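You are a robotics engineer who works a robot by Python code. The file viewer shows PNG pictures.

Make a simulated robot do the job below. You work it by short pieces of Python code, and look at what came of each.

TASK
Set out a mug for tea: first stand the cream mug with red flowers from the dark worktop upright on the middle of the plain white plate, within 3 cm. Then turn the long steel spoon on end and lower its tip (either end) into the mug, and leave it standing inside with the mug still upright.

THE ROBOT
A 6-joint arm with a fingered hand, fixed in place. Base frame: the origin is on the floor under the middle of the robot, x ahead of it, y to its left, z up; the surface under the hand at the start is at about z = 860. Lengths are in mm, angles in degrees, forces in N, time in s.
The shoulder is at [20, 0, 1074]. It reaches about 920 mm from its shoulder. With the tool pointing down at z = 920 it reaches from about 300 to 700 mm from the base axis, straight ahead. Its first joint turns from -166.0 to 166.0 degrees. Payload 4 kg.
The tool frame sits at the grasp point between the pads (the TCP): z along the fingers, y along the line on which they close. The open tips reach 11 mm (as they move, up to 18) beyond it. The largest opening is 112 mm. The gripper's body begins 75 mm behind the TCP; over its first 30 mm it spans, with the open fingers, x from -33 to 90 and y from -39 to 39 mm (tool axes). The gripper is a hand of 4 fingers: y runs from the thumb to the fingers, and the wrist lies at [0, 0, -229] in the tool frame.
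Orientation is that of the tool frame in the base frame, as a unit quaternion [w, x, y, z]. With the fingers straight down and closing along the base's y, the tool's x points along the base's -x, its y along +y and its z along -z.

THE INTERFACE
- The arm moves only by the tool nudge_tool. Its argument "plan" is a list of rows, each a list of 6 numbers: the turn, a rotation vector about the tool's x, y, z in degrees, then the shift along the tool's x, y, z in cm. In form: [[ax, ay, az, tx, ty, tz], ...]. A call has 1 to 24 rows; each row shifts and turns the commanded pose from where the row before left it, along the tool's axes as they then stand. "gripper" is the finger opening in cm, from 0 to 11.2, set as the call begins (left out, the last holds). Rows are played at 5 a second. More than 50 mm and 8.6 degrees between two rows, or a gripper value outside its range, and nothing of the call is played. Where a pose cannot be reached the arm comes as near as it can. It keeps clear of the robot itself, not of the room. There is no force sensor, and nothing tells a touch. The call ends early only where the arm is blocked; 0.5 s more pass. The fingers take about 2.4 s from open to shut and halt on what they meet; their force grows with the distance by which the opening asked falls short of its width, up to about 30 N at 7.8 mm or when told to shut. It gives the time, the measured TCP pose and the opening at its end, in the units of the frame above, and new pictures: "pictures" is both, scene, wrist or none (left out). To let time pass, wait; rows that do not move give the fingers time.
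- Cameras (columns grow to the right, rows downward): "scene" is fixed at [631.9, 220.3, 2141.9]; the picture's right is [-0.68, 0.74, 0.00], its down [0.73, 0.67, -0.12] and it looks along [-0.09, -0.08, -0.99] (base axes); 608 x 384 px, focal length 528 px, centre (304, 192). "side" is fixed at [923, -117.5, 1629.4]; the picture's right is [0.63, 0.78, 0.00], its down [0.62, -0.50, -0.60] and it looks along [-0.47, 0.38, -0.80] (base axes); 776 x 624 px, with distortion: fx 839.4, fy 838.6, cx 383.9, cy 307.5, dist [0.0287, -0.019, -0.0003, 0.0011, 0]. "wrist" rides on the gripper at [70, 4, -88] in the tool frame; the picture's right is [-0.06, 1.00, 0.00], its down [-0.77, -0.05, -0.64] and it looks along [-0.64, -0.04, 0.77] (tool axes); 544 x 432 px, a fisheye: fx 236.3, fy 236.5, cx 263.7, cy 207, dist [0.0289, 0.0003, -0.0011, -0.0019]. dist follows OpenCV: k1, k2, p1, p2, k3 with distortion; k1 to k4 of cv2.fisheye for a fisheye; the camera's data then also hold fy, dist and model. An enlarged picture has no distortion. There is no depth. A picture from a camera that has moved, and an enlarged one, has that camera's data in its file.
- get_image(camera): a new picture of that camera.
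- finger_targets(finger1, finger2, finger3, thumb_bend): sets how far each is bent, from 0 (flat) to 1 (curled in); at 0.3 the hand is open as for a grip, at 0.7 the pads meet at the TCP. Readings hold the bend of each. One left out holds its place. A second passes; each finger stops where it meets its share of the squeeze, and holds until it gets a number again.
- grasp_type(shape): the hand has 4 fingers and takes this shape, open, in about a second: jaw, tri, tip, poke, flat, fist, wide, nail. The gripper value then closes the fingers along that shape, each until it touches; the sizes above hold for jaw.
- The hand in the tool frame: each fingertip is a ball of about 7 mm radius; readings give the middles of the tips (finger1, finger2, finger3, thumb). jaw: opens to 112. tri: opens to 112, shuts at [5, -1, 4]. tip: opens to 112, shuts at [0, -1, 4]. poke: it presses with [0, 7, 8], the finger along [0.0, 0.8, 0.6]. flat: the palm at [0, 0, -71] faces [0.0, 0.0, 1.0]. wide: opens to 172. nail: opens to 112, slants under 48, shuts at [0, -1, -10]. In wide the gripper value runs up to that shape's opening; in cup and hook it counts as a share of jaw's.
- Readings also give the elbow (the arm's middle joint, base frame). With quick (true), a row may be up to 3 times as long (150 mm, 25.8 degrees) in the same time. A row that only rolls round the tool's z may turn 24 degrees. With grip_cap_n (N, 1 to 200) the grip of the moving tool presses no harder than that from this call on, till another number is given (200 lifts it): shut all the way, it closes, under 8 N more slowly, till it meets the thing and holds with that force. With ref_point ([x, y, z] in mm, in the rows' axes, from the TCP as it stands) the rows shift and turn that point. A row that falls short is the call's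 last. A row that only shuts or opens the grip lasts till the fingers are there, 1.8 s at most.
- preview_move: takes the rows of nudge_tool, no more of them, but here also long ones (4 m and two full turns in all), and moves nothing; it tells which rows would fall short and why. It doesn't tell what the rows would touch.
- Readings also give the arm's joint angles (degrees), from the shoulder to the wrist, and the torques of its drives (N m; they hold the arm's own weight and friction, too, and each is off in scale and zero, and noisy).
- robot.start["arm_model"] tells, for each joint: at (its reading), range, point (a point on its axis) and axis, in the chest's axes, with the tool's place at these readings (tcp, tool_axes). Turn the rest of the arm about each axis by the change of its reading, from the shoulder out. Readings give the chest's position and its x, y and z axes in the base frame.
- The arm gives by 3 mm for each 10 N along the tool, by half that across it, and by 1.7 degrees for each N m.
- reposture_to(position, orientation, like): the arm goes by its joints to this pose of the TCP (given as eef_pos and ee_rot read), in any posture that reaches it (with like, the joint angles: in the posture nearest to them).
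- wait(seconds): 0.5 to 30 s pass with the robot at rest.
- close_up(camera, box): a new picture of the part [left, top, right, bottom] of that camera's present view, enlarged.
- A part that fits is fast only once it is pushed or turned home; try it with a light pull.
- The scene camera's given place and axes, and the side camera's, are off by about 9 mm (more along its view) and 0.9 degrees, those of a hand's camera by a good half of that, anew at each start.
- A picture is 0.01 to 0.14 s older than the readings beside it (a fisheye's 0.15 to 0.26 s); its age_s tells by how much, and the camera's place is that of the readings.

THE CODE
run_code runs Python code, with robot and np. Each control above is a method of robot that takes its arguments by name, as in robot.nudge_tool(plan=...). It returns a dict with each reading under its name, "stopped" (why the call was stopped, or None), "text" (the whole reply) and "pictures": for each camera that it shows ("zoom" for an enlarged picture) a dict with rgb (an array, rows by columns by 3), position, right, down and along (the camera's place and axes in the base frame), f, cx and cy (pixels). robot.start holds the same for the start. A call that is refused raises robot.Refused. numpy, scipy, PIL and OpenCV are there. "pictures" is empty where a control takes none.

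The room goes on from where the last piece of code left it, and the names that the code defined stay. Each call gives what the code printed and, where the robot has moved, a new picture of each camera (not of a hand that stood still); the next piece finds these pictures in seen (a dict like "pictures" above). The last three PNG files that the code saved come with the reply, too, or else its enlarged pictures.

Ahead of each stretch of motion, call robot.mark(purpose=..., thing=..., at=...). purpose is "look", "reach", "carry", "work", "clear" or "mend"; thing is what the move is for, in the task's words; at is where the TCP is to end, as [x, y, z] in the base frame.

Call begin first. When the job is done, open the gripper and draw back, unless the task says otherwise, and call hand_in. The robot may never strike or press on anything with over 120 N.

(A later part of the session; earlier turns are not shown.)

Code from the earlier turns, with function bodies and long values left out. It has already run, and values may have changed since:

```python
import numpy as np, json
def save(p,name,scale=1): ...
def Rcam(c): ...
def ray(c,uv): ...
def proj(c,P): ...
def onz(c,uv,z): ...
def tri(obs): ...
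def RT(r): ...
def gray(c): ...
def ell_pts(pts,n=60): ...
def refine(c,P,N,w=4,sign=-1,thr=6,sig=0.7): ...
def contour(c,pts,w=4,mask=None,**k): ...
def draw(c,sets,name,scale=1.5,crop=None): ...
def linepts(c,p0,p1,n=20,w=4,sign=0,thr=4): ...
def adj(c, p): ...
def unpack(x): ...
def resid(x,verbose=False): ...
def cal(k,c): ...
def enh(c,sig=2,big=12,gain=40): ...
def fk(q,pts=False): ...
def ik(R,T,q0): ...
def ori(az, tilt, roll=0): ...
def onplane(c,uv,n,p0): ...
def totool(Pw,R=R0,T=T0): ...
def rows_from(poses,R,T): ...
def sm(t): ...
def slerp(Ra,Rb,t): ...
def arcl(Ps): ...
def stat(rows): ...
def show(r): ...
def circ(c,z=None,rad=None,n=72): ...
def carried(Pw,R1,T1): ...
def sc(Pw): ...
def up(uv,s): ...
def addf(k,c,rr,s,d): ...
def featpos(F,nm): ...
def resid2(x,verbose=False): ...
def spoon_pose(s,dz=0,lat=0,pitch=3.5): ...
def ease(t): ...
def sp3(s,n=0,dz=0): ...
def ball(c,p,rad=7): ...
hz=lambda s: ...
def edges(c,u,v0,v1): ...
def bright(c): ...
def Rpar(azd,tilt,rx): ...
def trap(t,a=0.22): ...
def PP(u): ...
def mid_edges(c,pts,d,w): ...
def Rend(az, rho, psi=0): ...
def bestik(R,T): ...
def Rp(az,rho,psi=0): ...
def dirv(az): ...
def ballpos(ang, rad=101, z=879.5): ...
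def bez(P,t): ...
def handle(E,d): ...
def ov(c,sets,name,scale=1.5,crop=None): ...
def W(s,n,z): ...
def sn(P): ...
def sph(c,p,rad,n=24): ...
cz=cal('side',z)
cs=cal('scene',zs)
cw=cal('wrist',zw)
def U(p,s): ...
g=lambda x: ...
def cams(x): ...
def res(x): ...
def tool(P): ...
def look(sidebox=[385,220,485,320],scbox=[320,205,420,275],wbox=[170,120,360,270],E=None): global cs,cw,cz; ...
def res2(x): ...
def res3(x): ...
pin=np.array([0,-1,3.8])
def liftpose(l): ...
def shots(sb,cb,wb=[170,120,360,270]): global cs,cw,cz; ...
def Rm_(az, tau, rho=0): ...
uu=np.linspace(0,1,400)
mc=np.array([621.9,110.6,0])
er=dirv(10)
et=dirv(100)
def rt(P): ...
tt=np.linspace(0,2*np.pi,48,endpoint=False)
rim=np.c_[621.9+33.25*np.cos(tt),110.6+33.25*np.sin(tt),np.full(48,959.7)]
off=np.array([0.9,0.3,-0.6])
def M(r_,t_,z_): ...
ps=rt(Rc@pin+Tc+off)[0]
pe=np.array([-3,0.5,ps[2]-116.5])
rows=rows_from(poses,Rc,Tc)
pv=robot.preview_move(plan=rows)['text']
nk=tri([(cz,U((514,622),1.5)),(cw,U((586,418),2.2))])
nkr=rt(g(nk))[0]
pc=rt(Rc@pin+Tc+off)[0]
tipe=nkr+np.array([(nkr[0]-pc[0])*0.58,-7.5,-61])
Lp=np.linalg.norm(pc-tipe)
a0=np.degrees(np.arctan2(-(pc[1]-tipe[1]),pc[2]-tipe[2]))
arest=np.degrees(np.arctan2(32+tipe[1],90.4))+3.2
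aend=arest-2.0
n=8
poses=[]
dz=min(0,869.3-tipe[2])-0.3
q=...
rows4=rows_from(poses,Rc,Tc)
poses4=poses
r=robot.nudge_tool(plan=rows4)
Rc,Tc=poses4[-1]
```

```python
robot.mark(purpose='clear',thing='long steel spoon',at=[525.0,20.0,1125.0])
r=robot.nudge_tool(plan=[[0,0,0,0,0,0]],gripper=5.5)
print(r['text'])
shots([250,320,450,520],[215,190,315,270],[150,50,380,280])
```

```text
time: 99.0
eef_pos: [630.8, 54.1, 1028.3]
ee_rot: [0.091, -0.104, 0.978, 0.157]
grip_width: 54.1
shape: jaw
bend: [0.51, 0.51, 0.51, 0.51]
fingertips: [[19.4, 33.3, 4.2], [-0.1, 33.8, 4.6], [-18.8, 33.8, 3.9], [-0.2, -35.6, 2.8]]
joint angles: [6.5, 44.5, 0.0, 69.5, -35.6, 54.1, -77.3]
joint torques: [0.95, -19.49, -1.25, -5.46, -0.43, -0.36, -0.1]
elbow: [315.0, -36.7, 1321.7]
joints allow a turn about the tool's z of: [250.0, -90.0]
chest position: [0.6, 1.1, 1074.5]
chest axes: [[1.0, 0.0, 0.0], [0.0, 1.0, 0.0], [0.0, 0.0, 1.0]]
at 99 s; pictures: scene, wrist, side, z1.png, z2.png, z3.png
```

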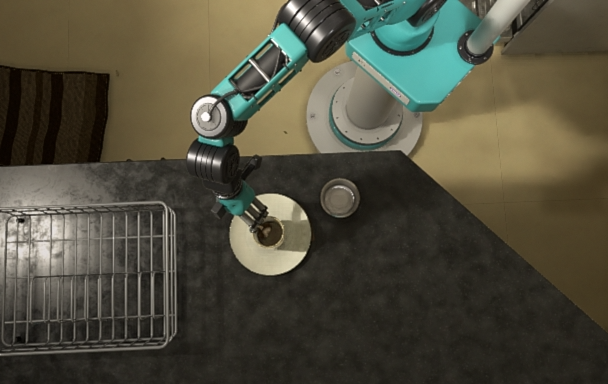

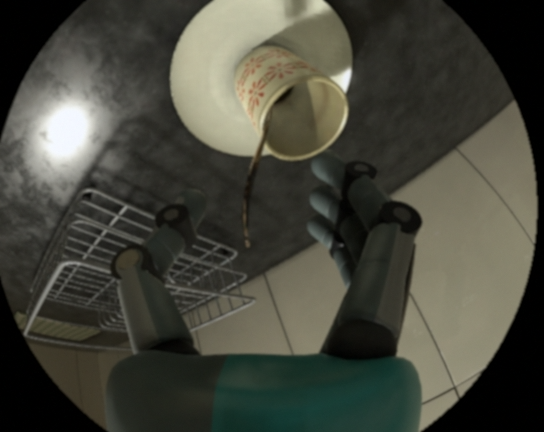

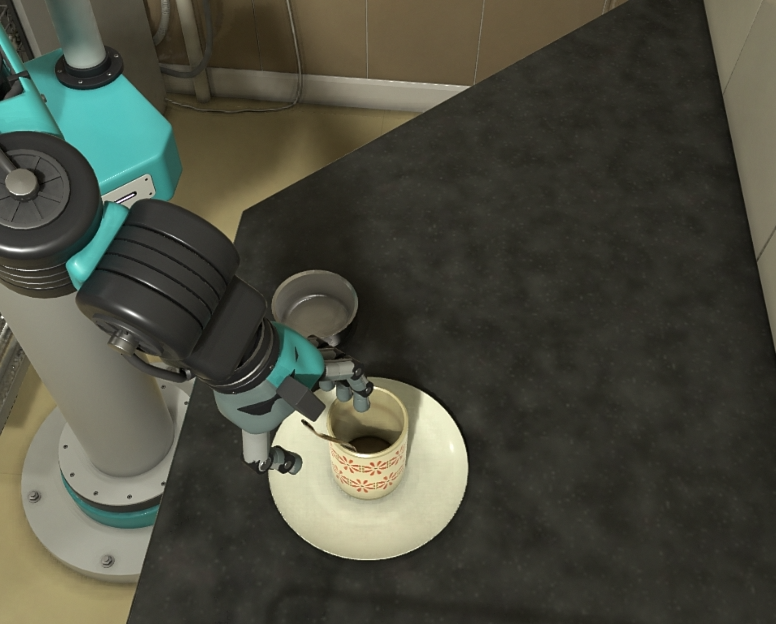

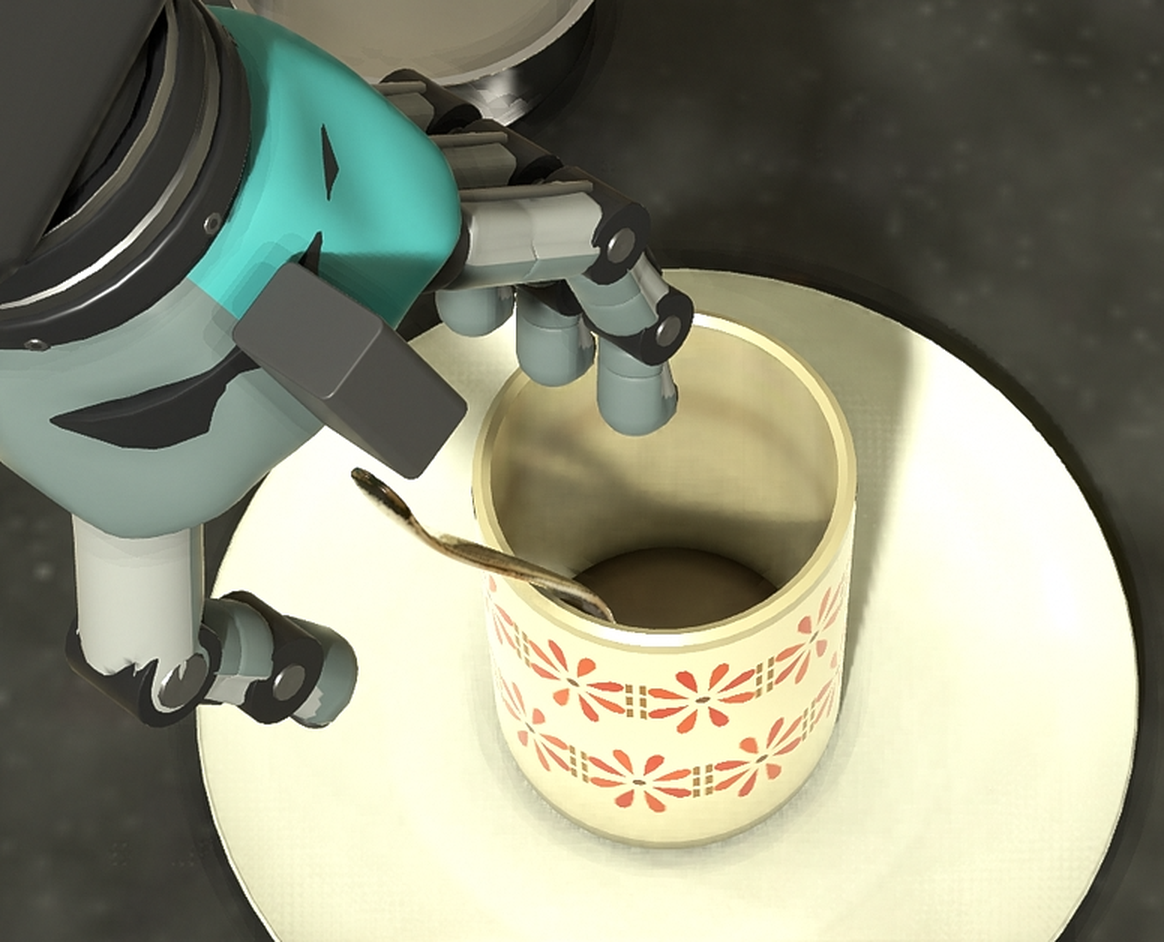

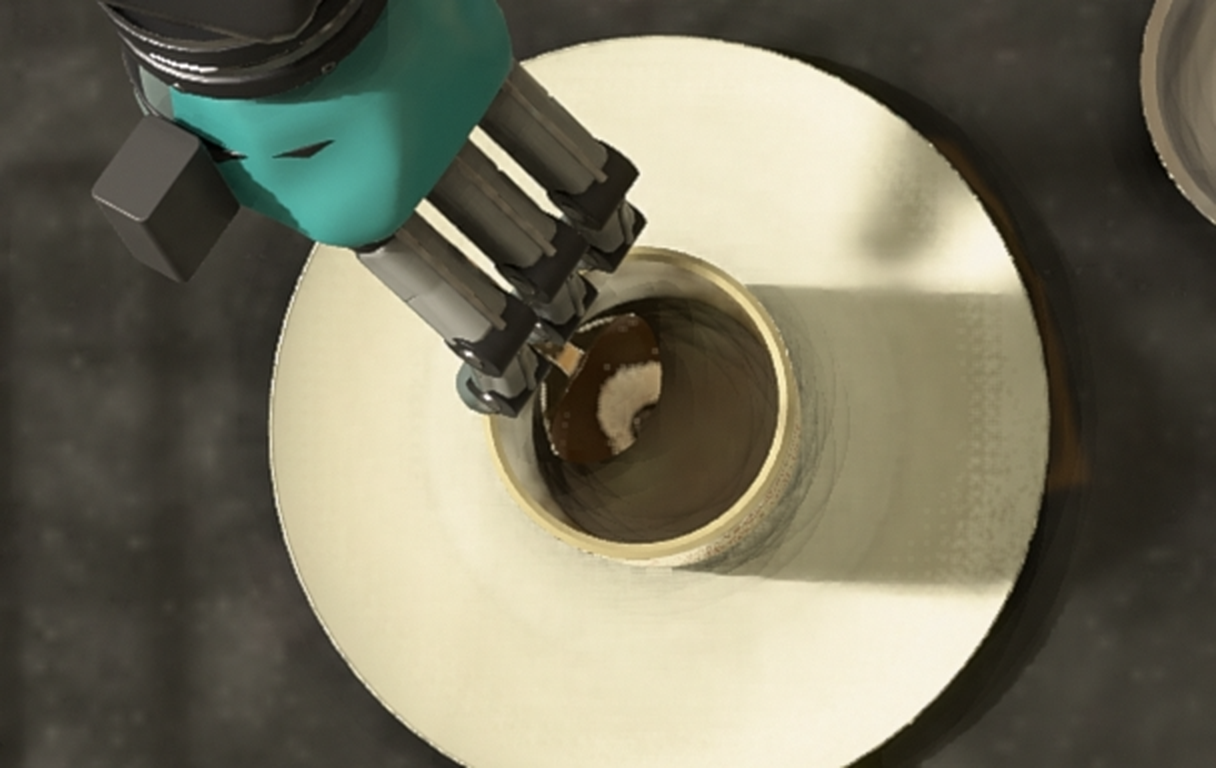

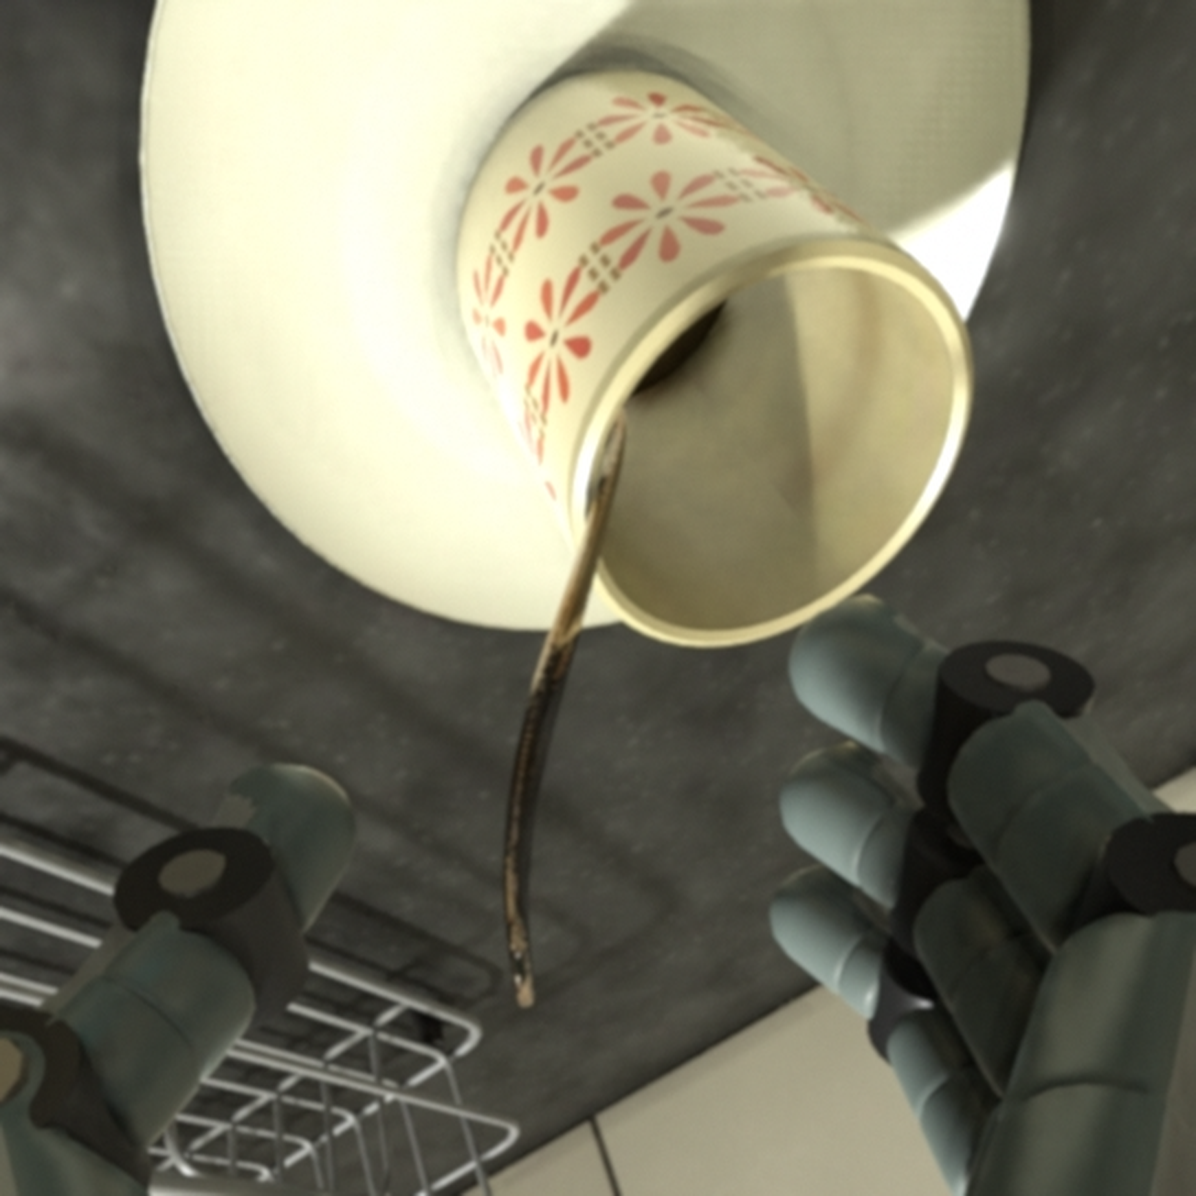

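```python
Re=Rm_(4,14,-3); Te=np.array([520.,20,1130])
ctrl=[Tc,Tc-Rc[:,2]*65,Te+[50,0,-8],Te]
pts=np.array([bez(ctrl,u) for u in uu]); Ls=np.r_[0,np.cumsum(np.linalg.norm(np.diff(pts,axis=0),axis=1))]
n=10; poses=[]; endw=Rc@np.array([0,-7,-22.])+Tc
for i in range(1,n+1):
    u=trap(i/n,0.3); T=bez(ctrl,np.interp(u*Ls[-1],Ls,uu)); R=slerp(Rc,Re,u); poses.append((R,T)); print(np.round((endw-T)@R),end=' ')
rows=rows_from(poses,Rc,Tc); stat(rows)
pv=robot.preview_move(plan=rows)['text']; print(pv)
if 'every row is in reach' in pv:
    robot.mark(purpose='clear',thing='long steel spoon',at=[float(v) for v in Te])
    r=robot.nudge_tool(plan=rows,gripper=11.2); Rc,Tc=poses[-1]
    print(r['text'])
    shots([250,350,490,570],[215,185,375,285],[150,20,400,250])
```

```text
[ -0.  -7. -18.] [-1. -7. -6.] [-5. -7. 13.] [-13.  -6.  35.] [-25.  -4.  55.] [-40.  -2.  73.] [-58.   1.  88.] [-74.   4.  98.] [-84.   5. 104.] [-87.   6. 105.] n 10 mm [ 4. 12. 19. 23. 23. 23. 23. 19. 12.  4.] deg [0.4 1.2 2.  2.4 2.4 2.4 2.4 2.  1.2 0.4]
every row is in reach
fingertips at the last pose, as now bent (base frame): [[501.0, 53.0, 1122.0], [520.0, 55.0, 1126.0], [538.0, 56.0, 1131.0], [525.0, -14.0, 1124.0]]
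time: 101.5
eef_pos: [522.4, 20.1, 1128.9]
ee_rot: [0.122, -0.037, 0.991, 0.029]
grip_width: 112.1
shape: jaw
bend: [0.3, 0.3, 0.3, 0.27]
fingertips: [[19.3, 63.3, 3.3], [0.0, 63.4, 4.2], [-19.0, 63.2, 4.8], [0.5, -64.6, 3.5]]
joint angles: [0.6, 18.0, 0.0, 94.6, -6.7, 53.4, -88.9]
joint torques: [0.62, -12.1, -1.28, -5.96, -0.16, -0.27, -0.08]
elbow: [177.7, -3.4, 1430.4]
joints allow a turn about the tool's z of: [260.0, -80.0]
chest position: [0.6, 1.1, 1074.5]
chest axes: [[1.0, 0.0, 0.0], [0.0, 1.0, 0.0], [0.0, 0.0, 1.0]]
at 101 s; pictures: scene, wrist, side, z1.png, z2.png, z3.png
```

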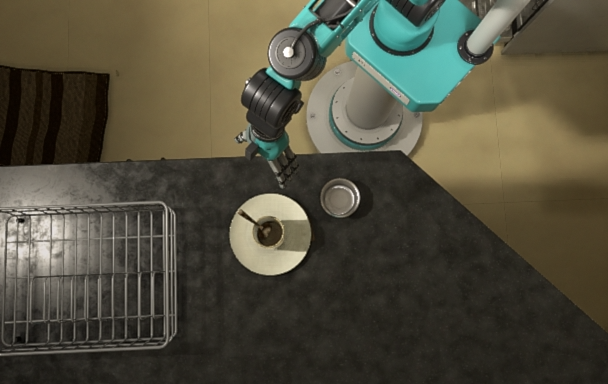

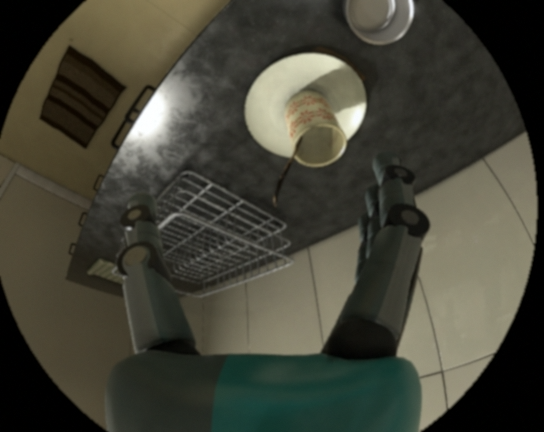

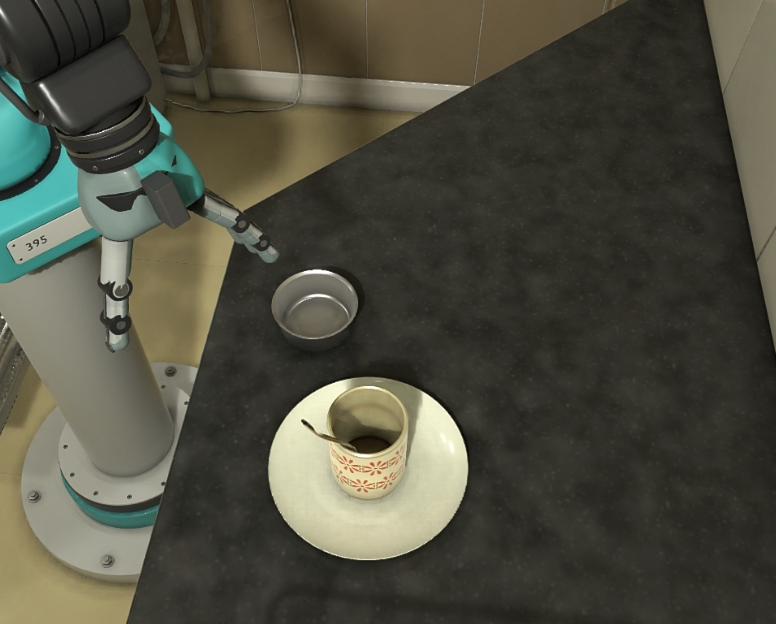

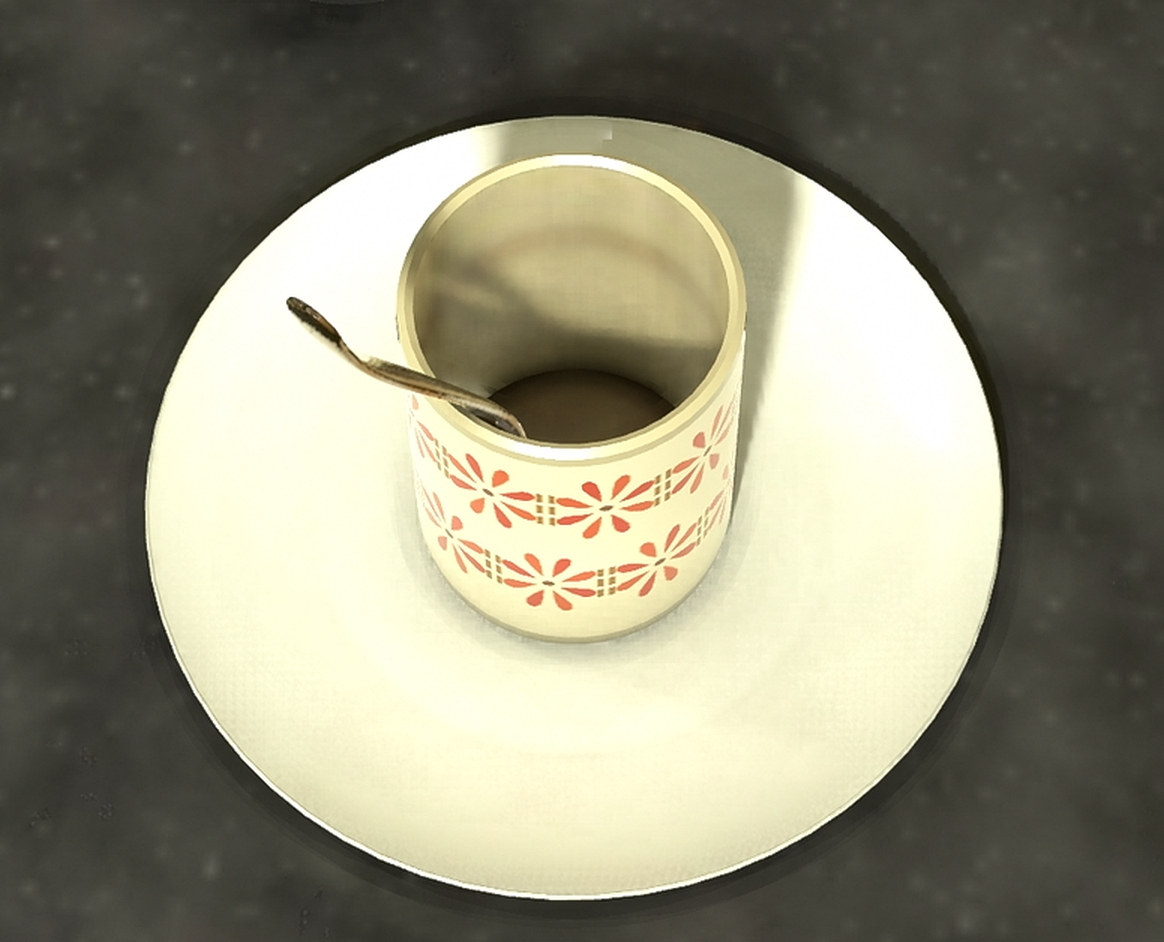

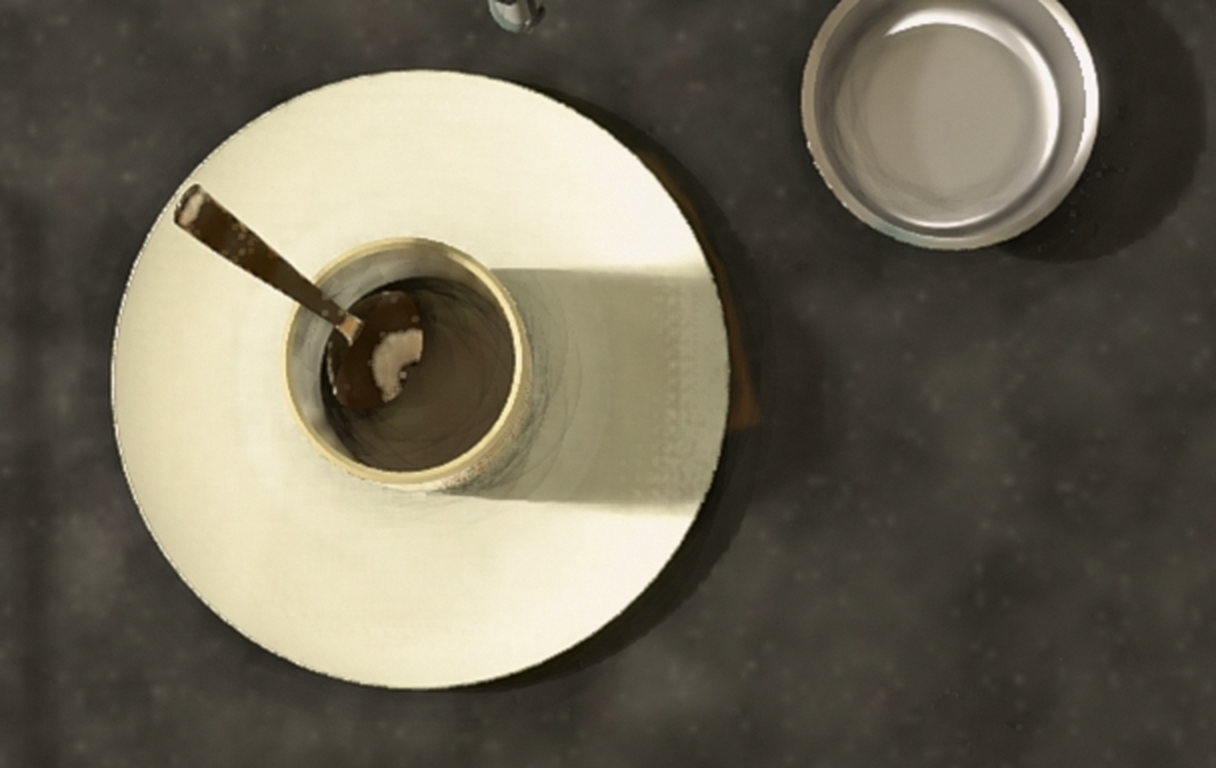

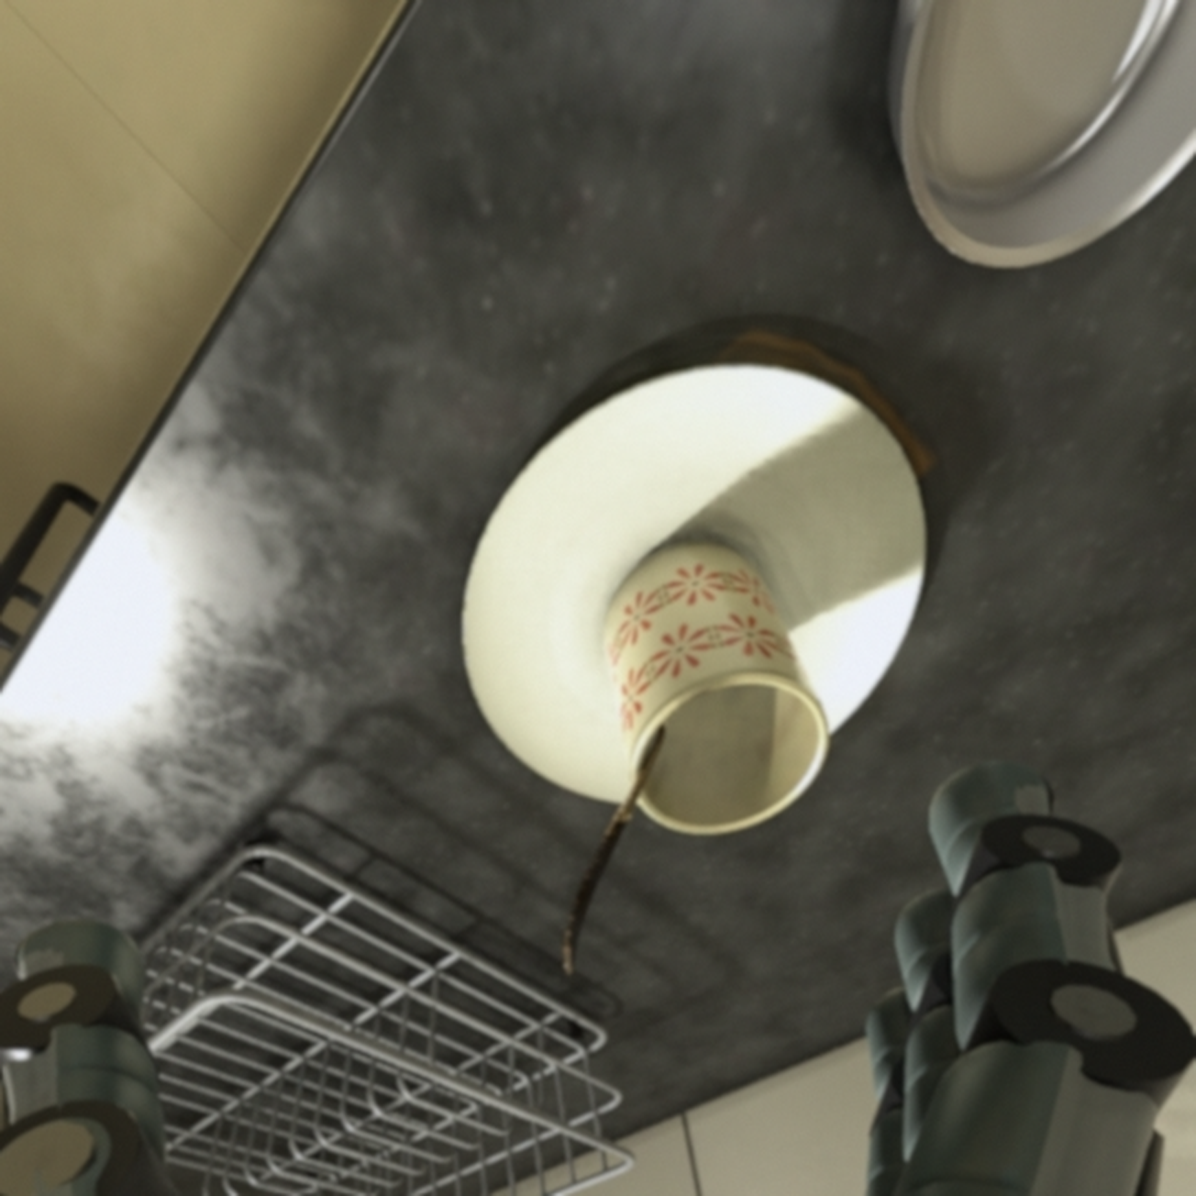

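```python
e_=tri([(cz,U((291,299),1.5)),(cs,U((185,200),2)),(cw,U((569,972),2.2))]); E_=g(e_); print('handle end',e_,rt(E_))
tp=np.array(g(onz(cs,U((405,372),2),869.3))).reshape(-1,3)[0]; print('tip',rt(tp),'length',np.linalg.norm(E_-tp),'lean',np.degrees(np.arctan2(np.linalg.norm((E_-tp)[:2]),(E_-tp)[2])))
C_=lambda x,y,rad,z: np.c_[x+rad*np.cos(tt),y+rad*np.sin(tt),np.full(48,z)]
sets=[rim,C_(621.6,111.0,98.4,875.6),C_(444.8,176.9,47.2,898.3)]
c1=cal('side',robot.close_up(camera='side',box=[220,255,520,570])['pictures']['zoom']); ov(c1,sets,'z1.png',1.5); ov(cs,sets,'z2.png',2)
```

```text
handle end (array([ 630.13,   42.51, 1050.4 ]), [1.7, 1.2, 0.5]) [[  -3.72  -68.48 1050.4 ]]
tip [[  1.36  -4.84 869.3 ]] length 192.0207078416772 lean 19.41869851113528
at 101 s; pictures: z1.png, z2.png
```

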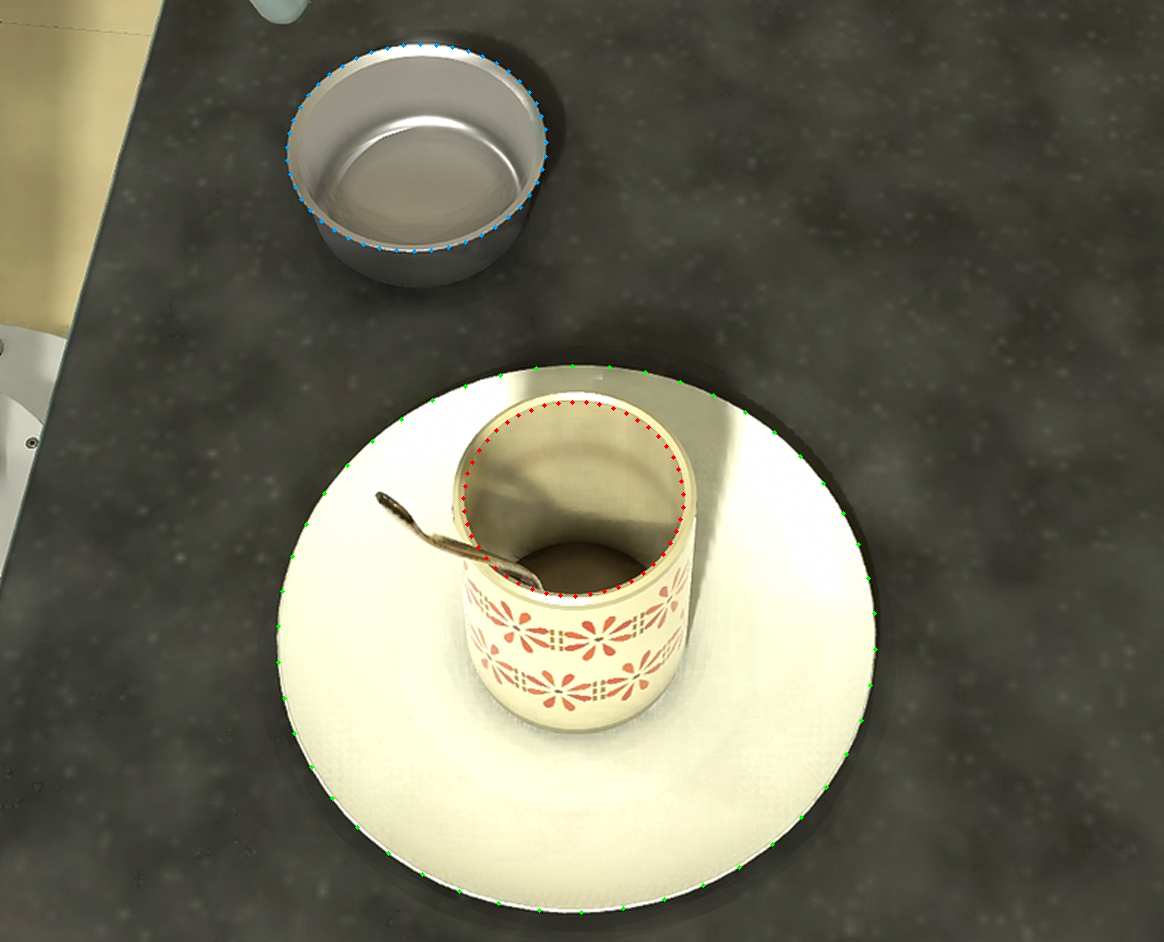

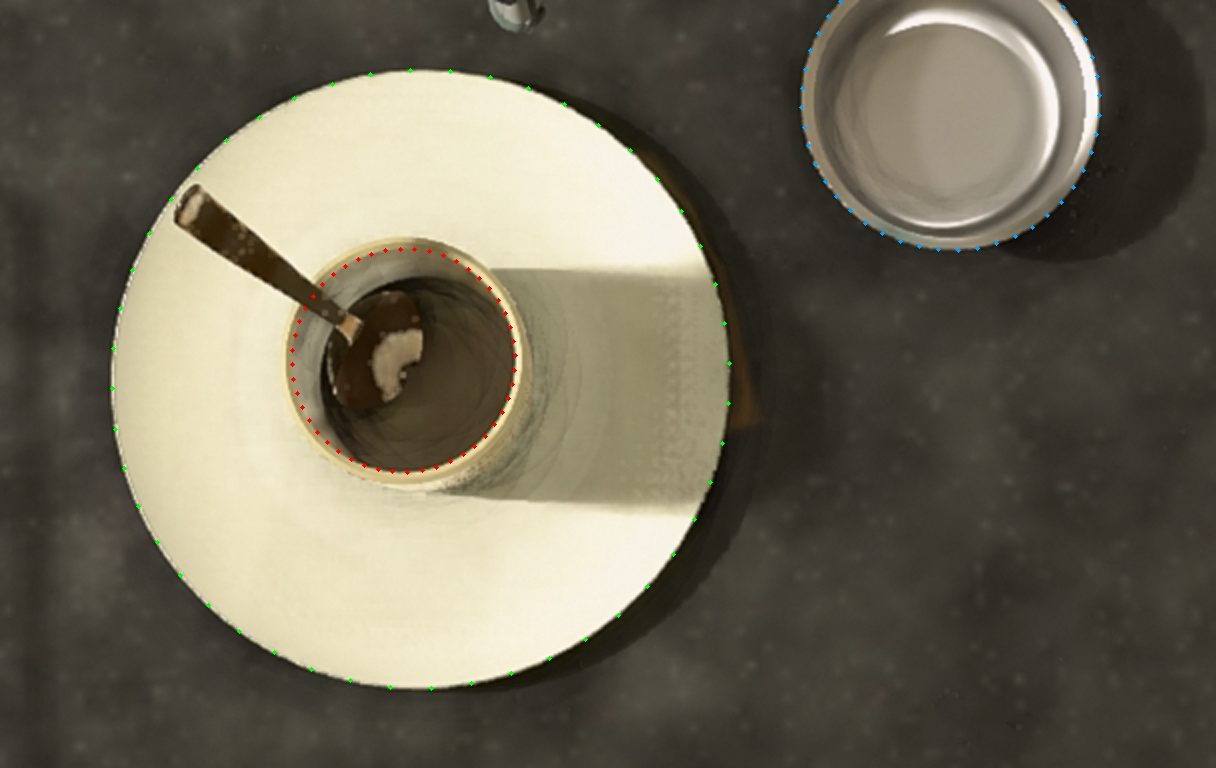

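Request:
hand_in()

```text
Handed in.
```

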